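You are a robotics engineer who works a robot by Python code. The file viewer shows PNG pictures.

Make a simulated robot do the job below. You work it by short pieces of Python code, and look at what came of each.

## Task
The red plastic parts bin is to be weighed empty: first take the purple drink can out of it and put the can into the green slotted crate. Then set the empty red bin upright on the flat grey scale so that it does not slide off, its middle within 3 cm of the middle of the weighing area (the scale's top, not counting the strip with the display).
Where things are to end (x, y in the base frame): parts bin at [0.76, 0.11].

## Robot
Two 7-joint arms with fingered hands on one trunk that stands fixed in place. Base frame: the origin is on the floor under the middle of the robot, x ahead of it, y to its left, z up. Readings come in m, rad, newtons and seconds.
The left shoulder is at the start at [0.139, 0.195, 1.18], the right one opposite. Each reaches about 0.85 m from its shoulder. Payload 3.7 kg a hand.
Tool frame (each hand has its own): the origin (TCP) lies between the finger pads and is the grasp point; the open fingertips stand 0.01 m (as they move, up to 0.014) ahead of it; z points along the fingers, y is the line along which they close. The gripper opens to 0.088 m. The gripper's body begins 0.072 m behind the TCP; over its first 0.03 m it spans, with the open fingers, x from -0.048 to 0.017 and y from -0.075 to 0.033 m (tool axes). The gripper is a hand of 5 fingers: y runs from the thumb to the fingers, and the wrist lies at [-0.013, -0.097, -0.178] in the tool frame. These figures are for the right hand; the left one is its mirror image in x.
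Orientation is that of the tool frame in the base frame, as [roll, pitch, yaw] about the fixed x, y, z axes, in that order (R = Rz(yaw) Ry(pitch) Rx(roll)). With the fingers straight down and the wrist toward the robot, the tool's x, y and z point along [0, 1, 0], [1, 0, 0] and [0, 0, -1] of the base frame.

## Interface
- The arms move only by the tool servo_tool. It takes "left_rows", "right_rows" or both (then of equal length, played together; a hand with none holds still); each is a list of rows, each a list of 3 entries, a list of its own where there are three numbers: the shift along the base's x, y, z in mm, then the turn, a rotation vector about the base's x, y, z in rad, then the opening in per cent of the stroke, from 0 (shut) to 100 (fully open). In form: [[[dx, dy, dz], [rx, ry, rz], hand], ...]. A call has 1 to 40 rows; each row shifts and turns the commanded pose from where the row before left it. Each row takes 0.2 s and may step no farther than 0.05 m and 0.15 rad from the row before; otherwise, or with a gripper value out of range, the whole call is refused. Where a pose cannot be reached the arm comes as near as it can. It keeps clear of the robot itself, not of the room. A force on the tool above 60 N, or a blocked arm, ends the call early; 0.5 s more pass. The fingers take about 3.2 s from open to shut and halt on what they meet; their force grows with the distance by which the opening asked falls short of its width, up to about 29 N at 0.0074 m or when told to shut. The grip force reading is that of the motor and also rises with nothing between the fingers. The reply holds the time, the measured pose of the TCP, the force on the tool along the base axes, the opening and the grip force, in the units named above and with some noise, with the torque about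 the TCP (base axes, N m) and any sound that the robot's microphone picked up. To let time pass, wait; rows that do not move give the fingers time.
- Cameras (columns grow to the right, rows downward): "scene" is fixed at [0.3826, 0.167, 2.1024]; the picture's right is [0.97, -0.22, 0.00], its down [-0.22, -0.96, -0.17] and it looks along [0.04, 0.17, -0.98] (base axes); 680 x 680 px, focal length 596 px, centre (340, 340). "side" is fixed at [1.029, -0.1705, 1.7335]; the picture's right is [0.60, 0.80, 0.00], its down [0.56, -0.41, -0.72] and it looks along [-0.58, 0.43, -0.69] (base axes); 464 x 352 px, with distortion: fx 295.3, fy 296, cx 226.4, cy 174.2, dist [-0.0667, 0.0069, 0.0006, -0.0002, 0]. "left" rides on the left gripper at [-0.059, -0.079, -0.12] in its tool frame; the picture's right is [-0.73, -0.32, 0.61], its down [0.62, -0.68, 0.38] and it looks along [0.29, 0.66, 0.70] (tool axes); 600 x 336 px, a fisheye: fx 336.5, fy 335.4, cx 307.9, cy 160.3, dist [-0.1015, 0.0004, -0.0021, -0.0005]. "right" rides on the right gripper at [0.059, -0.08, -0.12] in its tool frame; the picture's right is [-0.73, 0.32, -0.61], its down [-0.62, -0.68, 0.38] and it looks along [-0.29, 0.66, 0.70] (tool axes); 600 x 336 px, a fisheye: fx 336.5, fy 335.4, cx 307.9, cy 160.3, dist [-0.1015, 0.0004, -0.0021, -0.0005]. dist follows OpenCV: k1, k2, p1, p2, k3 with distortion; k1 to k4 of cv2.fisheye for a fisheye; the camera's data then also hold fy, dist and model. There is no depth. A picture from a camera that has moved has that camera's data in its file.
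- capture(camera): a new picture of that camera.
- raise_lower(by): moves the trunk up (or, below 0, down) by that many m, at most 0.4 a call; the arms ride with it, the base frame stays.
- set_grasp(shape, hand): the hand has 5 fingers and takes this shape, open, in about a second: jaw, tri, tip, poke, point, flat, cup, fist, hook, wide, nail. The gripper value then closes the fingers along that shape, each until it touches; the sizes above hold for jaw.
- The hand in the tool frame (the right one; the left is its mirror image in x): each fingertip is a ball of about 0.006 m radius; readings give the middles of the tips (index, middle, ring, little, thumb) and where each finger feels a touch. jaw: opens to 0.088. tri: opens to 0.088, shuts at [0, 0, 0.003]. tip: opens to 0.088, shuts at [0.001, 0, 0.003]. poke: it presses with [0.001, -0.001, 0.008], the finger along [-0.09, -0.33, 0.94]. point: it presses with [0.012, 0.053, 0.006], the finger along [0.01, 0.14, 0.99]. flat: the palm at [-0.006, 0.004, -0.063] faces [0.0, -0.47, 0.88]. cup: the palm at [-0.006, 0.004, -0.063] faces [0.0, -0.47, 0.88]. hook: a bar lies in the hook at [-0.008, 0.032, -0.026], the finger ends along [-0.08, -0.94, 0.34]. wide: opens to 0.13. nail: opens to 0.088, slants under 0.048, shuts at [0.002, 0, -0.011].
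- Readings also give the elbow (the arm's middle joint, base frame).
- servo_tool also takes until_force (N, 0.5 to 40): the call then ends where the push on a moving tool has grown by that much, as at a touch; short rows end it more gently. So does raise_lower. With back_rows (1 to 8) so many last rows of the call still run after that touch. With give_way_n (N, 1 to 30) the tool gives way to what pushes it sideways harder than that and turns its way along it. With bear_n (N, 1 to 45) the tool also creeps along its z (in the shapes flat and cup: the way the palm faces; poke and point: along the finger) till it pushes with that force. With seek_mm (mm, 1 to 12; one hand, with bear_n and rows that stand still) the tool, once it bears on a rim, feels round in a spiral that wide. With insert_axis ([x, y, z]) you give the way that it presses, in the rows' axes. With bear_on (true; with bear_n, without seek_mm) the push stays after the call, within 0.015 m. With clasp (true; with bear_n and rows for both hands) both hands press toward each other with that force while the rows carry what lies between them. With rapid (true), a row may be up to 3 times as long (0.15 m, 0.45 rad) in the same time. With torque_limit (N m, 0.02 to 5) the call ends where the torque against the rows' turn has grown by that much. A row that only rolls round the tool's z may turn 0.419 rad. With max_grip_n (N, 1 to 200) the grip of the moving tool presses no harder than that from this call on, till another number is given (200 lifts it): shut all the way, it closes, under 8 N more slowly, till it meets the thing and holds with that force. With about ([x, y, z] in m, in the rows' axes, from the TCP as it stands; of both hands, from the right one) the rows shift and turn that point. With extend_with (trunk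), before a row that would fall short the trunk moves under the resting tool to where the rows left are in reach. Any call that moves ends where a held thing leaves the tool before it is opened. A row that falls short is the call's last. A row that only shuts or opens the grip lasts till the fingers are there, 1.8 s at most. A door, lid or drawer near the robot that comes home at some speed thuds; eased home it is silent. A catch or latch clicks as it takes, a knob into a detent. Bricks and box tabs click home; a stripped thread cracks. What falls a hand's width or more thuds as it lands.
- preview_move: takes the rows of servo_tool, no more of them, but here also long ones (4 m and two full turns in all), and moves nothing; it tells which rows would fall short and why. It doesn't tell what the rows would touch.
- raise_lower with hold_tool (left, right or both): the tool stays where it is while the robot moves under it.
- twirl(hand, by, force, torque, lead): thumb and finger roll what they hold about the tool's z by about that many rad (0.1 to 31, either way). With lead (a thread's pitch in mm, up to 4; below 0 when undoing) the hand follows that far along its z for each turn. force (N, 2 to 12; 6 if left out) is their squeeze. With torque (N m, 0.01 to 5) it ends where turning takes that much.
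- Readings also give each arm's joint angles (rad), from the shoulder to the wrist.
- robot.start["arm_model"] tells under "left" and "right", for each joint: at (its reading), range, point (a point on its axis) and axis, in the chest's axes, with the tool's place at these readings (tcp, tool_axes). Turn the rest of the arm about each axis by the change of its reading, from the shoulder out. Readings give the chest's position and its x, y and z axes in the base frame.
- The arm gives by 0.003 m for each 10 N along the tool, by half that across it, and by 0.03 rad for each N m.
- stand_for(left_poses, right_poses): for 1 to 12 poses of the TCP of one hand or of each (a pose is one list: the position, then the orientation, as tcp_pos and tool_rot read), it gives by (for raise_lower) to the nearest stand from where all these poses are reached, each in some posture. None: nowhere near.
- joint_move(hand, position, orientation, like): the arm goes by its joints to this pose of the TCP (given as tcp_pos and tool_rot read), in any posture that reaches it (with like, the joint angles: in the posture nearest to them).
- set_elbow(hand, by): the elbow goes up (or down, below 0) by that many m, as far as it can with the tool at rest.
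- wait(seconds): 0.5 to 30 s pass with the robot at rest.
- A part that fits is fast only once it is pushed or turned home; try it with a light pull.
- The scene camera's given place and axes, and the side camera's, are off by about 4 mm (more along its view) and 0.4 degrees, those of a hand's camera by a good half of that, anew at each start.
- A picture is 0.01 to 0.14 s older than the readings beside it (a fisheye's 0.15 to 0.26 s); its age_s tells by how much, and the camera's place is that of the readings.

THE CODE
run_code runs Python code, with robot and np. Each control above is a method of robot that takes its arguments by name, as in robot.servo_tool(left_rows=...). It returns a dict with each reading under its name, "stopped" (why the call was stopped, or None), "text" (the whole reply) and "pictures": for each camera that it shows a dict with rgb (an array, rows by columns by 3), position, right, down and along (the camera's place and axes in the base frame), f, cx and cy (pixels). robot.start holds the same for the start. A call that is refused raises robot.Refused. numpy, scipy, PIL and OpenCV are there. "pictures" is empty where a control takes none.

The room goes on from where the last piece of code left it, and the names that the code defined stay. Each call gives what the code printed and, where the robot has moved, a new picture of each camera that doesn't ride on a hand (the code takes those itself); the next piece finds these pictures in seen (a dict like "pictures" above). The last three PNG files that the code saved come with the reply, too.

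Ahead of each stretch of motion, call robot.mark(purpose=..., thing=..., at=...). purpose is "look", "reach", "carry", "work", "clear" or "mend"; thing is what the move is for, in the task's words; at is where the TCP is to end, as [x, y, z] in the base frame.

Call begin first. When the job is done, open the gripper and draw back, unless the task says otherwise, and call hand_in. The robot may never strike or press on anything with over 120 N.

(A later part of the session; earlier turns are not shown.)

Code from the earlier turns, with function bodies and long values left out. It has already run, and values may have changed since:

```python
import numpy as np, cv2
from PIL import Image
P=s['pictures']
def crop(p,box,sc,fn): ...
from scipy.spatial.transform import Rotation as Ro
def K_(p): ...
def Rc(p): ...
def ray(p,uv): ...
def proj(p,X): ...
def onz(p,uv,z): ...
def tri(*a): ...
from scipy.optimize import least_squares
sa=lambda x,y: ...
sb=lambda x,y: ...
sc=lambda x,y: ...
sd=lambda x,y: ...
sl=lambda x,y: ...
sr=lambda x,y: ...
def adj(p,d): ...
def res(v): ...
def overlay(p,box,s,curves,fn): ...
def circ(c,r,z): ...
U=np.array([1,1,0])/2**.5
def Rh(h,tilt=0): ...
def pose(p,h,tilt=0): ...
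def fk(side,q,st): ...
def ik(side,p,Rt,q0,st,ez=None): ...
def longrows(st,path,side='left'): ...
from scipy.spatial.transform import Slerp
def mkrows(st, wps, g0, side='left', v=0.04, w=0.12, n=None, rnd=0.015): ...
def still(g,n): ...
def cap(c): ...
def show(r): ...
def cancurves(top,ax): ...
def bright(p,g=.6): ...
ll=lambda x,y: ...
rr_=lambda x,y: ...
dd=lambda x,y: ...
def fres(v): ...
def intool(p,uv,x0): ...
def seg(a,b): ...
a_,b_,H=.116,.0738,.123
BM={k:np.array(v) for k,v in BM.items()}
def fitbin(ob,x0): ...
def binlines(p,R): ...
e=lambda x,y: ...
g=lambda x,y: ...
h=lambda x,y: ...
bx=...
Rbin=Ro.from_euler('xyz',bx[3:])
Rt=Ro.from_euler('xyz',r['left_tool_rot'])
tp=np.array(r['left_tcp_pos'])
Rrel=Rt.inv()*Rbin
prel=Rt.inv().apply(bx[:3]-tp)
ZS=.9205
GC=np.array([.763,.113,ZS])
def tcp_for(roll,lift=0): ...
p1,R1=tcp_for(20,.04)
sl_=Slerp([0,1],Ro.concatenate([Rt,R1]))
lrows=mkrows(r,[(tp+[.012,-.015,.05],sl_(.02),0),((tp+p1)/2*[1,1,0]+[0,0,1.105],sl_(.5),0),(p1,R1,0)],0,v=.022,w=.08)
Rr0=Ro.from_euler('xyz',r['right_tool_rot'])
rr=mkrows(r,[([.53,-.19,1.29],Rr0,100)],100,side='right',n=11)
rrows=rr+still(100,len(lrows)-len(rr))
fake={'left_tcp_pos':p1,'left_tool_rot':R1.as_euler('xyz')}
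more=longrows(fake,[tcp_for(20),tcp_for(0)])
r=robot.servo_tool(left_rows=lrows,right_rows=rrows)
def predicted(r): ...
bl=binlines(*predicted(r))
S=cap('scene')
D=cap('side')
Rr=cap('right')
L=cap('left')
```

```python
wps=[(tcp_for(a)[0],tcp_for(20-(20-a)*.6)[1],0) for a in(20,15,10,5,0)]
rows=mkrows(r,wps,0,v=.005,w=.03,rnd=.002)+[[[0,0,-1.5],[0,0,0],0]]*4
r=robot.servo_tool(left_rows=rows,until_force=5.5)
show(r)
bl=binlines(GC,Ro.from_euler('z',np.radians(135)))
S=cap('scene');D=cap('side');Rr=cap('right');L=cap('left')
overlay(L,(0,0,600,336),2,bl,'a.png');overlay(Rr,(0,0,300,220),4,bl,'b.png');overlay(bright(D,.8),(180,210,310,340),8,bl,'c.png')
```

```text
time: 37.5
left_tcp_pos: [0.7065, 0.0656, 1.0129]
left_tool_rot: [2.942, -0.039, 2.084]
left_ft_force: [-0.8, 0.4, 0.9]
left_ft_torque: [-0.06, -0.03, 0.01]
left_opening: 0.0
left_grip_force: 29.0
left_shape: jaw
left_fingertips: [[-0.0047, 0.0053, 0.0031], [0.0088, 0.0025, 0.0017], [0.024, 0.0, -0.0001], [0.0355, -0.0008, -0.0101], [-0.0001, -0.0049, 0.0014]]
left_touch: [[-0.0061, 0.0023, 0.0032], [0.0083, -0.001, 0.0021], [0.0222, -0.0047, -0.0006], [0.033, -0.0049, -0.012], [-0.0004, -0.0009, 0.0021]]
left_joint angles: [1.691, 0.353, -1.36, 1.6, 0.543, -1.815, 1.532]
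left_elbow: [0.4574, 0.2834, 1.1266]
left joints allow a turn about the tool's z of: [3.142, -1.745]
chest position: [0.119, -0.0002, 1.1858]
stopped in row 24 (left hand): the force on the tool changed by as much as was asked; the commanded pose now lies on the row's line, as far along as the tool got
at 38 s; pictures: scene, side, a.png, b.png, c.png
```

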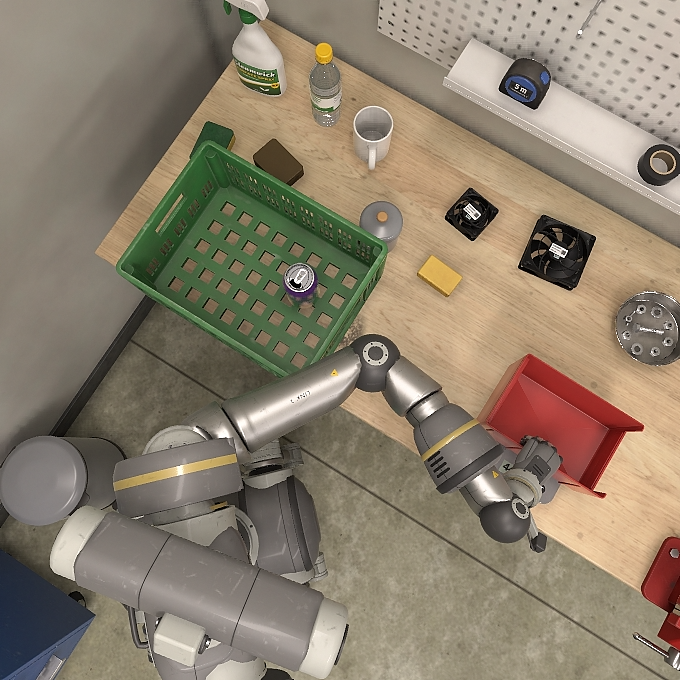

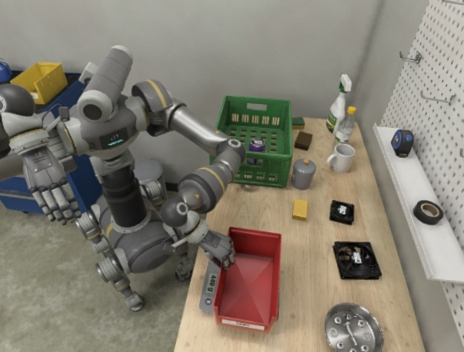

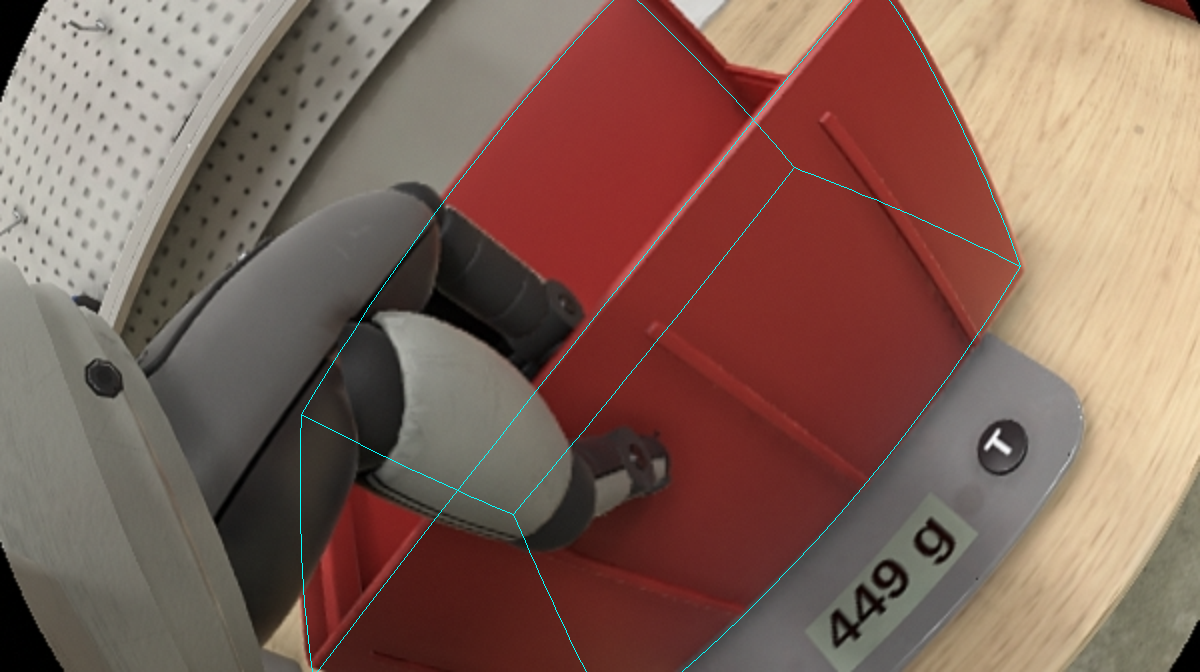

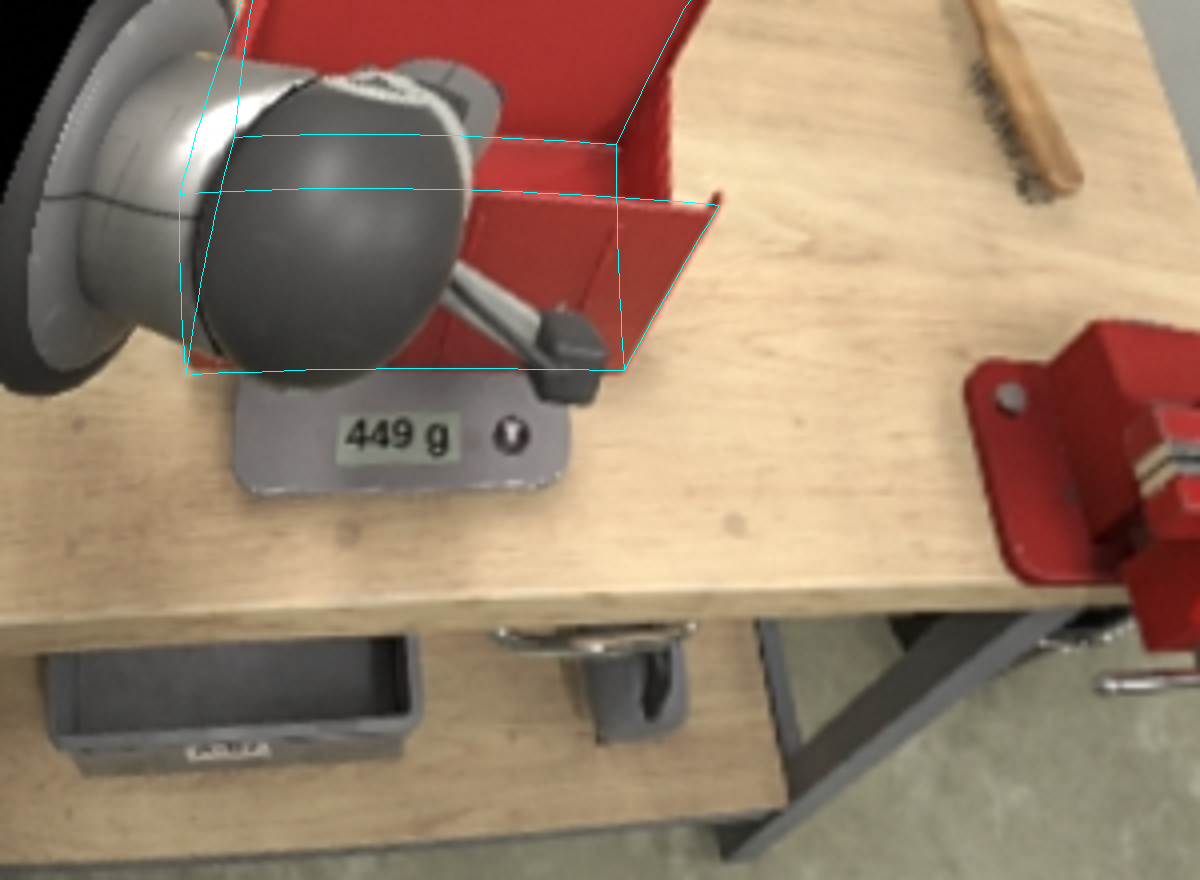

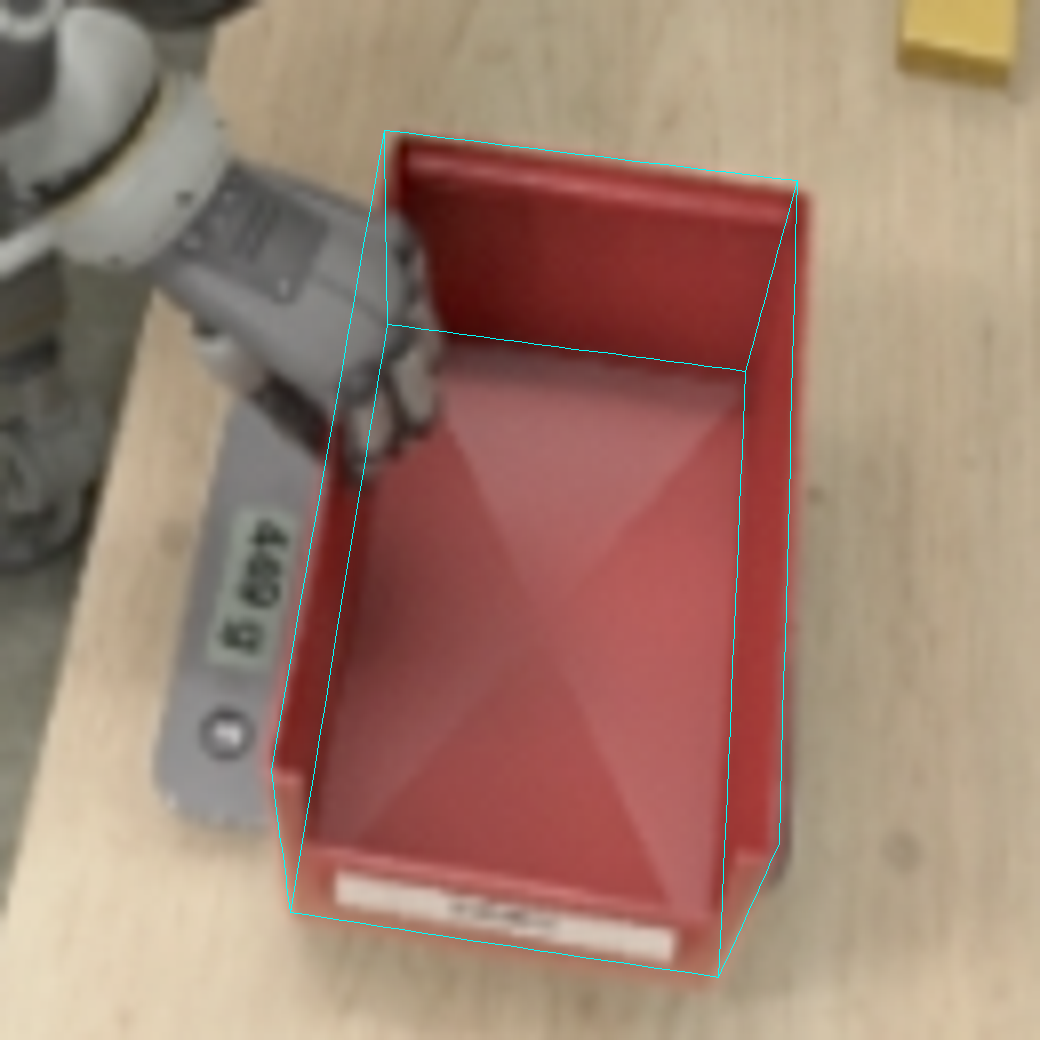

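```python
tp=np.array(r['left_tcp_pos']);Rt=Ro.from_euler('xyz',r['left_tool_rot'])
end=[.675,.06,1.17]
rows=mkrows(r,[(tp+[0,0,.065],Rh(28,-6),65),(end,Rh(18),100)],55,v=.025)
pv=robot.preview_move(left_rows=rows)['text'];print(pv)
if pv.startswith('every'):
    robot.mark(purpose='clear',thing='red plastic parts bin',at=end)
    r=robot.servo_tool(left_rows=still(55,1));print(r['left_opening'],r['stopped'],r.get('left_touch'))
    if r['left_opening']>.03: r=robot.servo_tool(left_rows=rows)
show(r)
S=cap('scene');D=cap('side');Rr=cap('right');L=cap('left')
overlay(L,(0,0,600,336),2,bl,'a.png');overlay(Rr,(0,0,300,220),4,bl,'b.png');crop(bright(D,.8),(180,210,310,340),8,'c.png')
```

```text
every row is in reach
left fingertips at the last pose, as now bent (base frame): [[0.682, 0.057, 1.167], [0.675, 0.069, 1.168], [0.669, 0.082, 1.17], [0.664, 0.093, 1.181], [0.671, 0.059, 1.169]]
0.0475 None None
time: 41.9
left_tcp_pos: [0.6758, 0.0599, 1.1694]
left_tool_rot: [-3.138, -0.002, 1.888]
left_ft_force: [-0.8, -0.2, 0.0]
left_ft_torque: [0.03, 0.01, -0.03]
left_opening: 0.0864
left_grip_force: 0.0
left_shape: jaw
left_fingertips: [[-0.0055, 0.0479, 0.0029], [0.0089, 0.0491, 0.0028], [0.0231, 0.049, 0.0], [0.0356, 0.0478, -0.0167], [-0.0007, -0.0498, 0.0011]]
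left_joint angles: [2.033, 0.405, -1.283, 1.566, 1.058, -1.822, 1.321]
left_elbow: [0.4501, 0.3004, 1.2367]
left joints allow a turn about the tool's z of: [2.443, -1.571]
chest position: [0.1198, 0.0015, 1.1852]
at 42 s; pictures: scene, side, a.png, b.png, c.png
```

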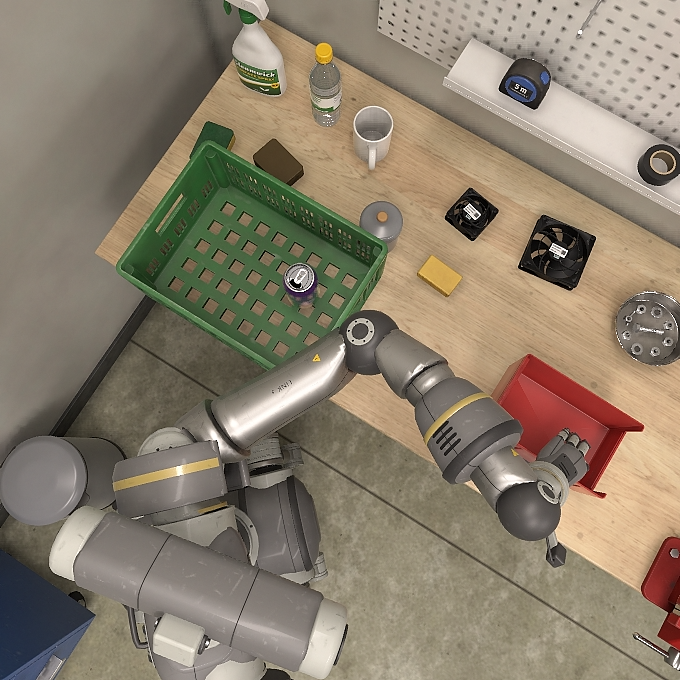

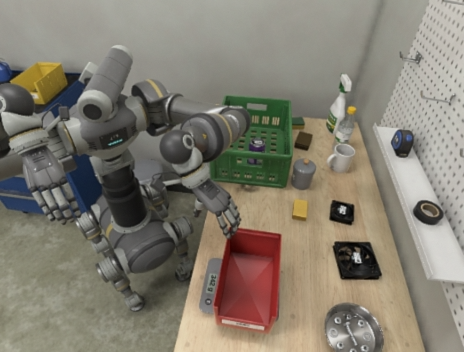

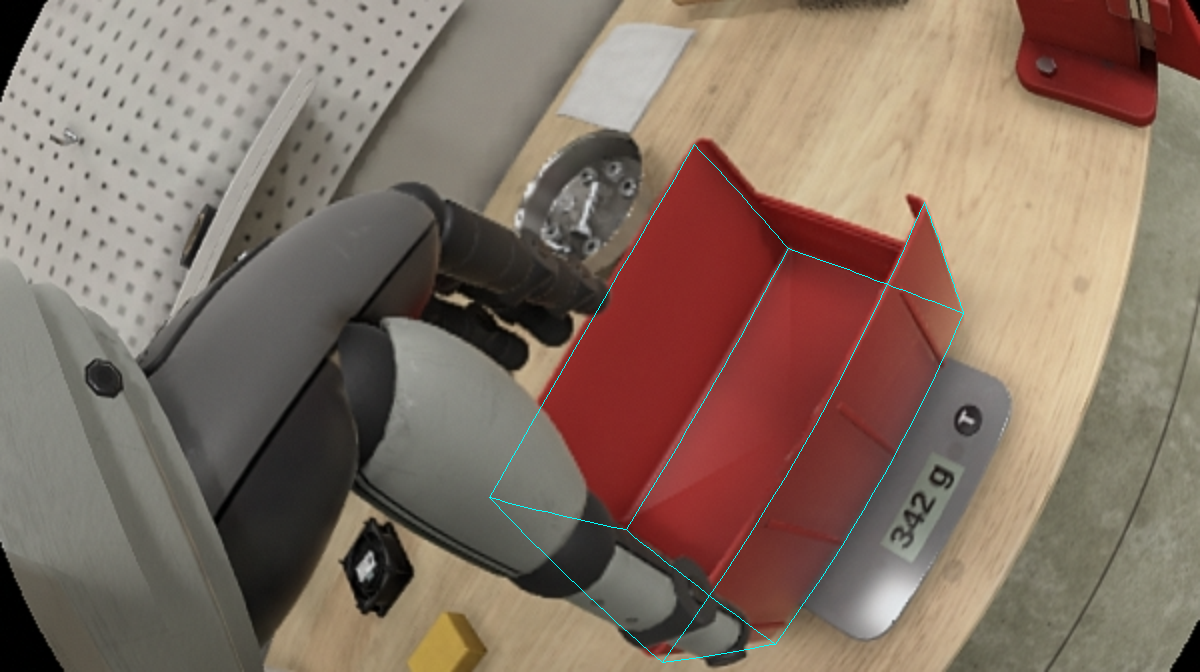

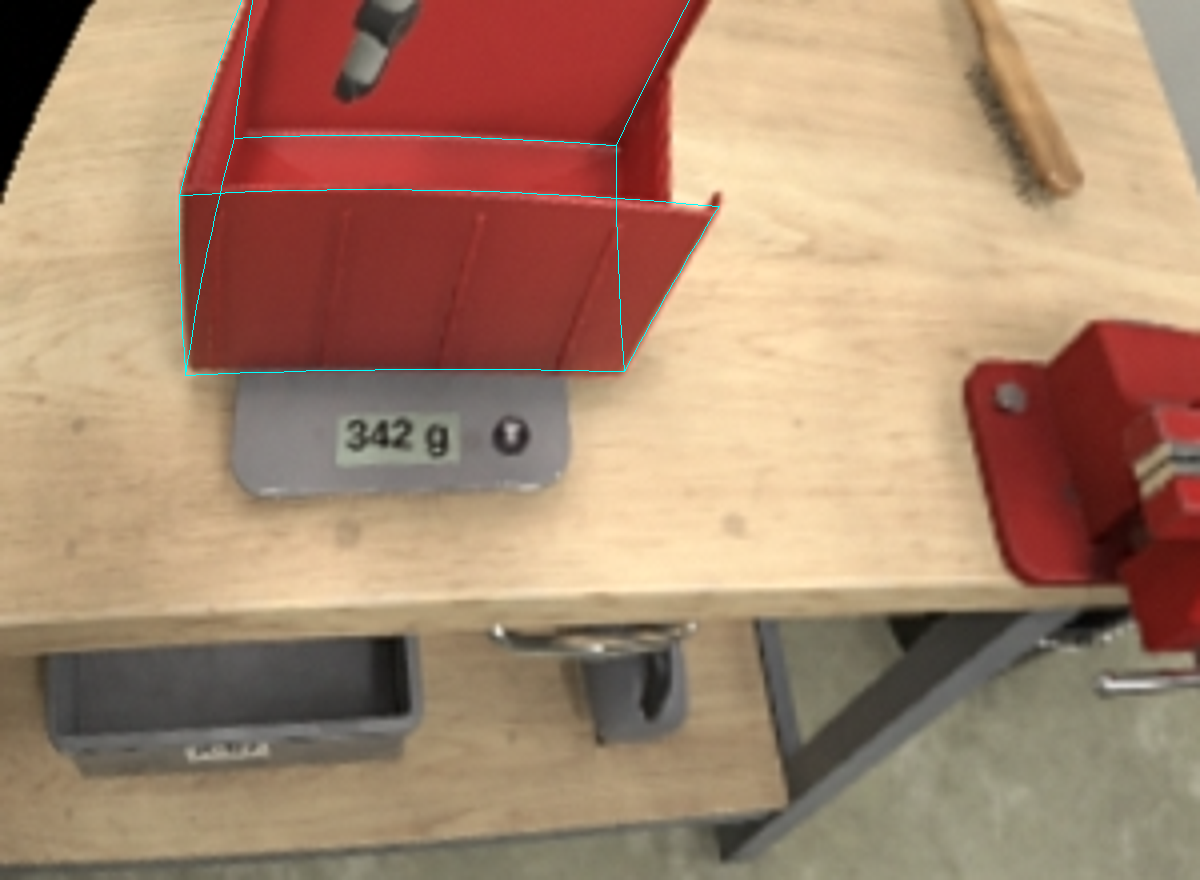

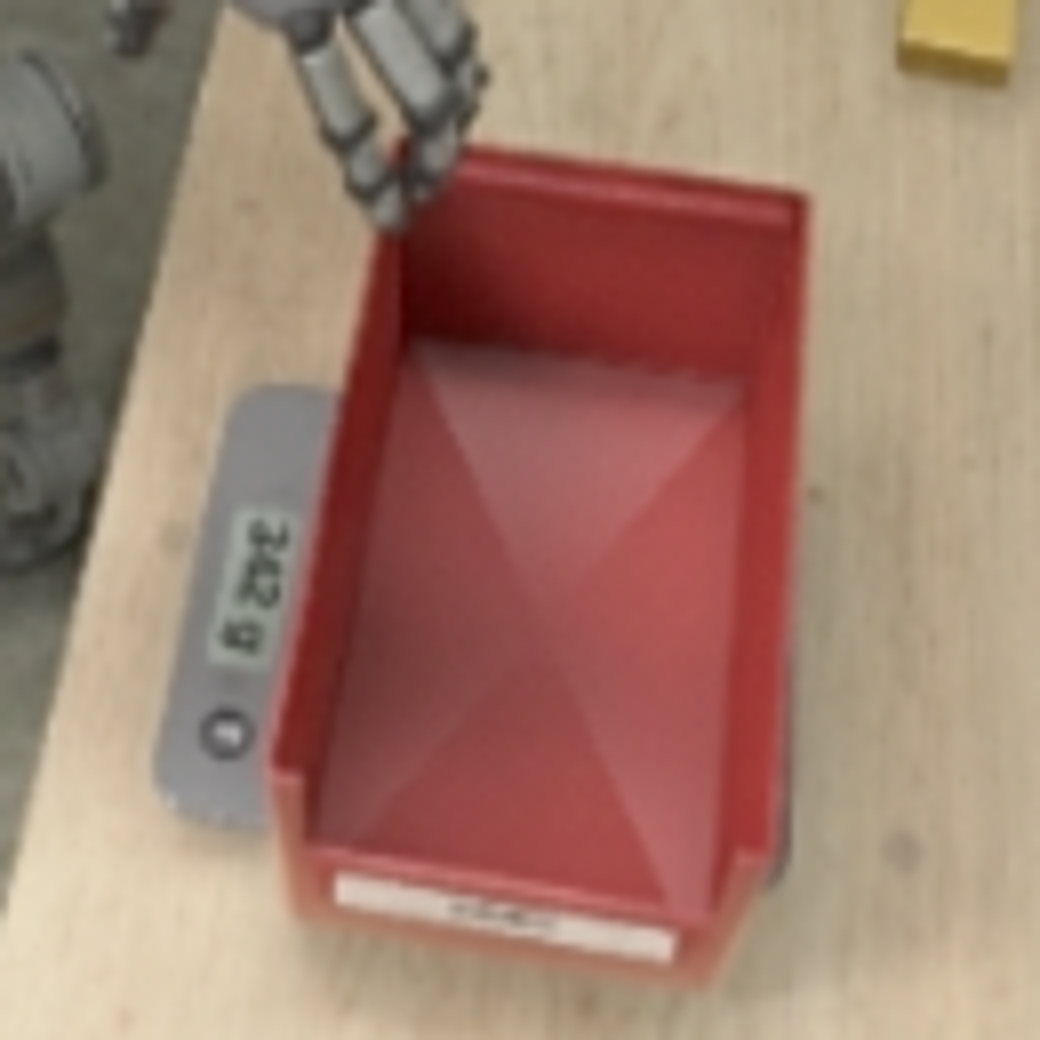

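```python
g=lambda x,y:(180+x/8,210+y/8)
bx=fitbin([(D,'BR',g(811,190)),(D,'FL',g(270,770)),(D,'FR',g(775,855)),(S,'BR',(529,354)),(S,'FR',(644.5,426)),(S,'FL',(604,498.5)),(Rr,'FL',(719/4,208/4)),(Rr,'BL',(181/4,194/4)),(Rr,'fl',(625/4,372/4)),(Rr,'bl',(187/4,372/4))],[.763,.113,.92,0,0,2.356])
print('off by',np.linalg.norm(bx[:2]-[.76,.11]))
S=cap('scene')
Image.fromarray(((S['rgb'].astype(int)+P['scene']['rgb'])//2).astype(np.uint8)).resize((1020,1020)).save('a.png')
```

```text
bin [0.7669 0.1122 0.9206] rpy [ -0.5   0.4 133.8] res 0.53 1.36
off by 0.007278432376719207
at 42 s; pictures: a.png
```

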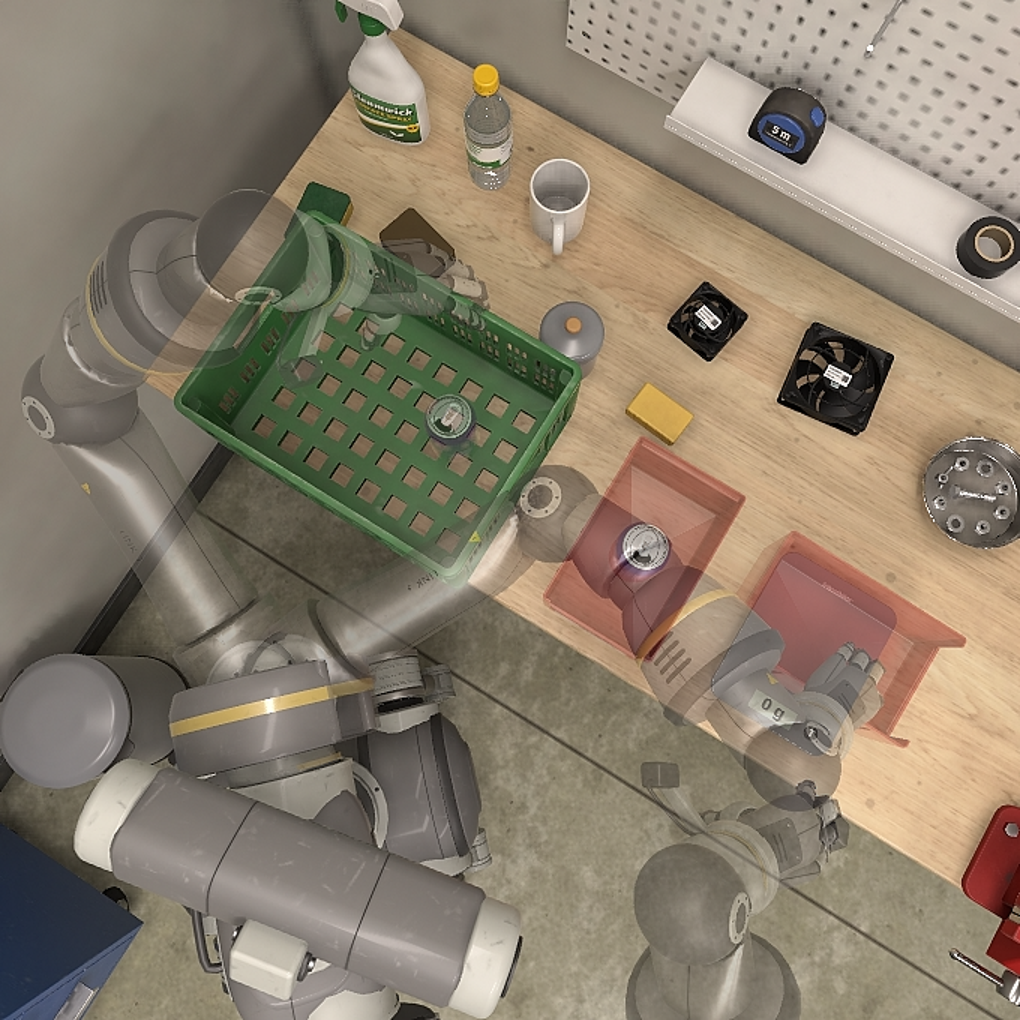

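Request:
hand_in()

```text
Handed in.
```

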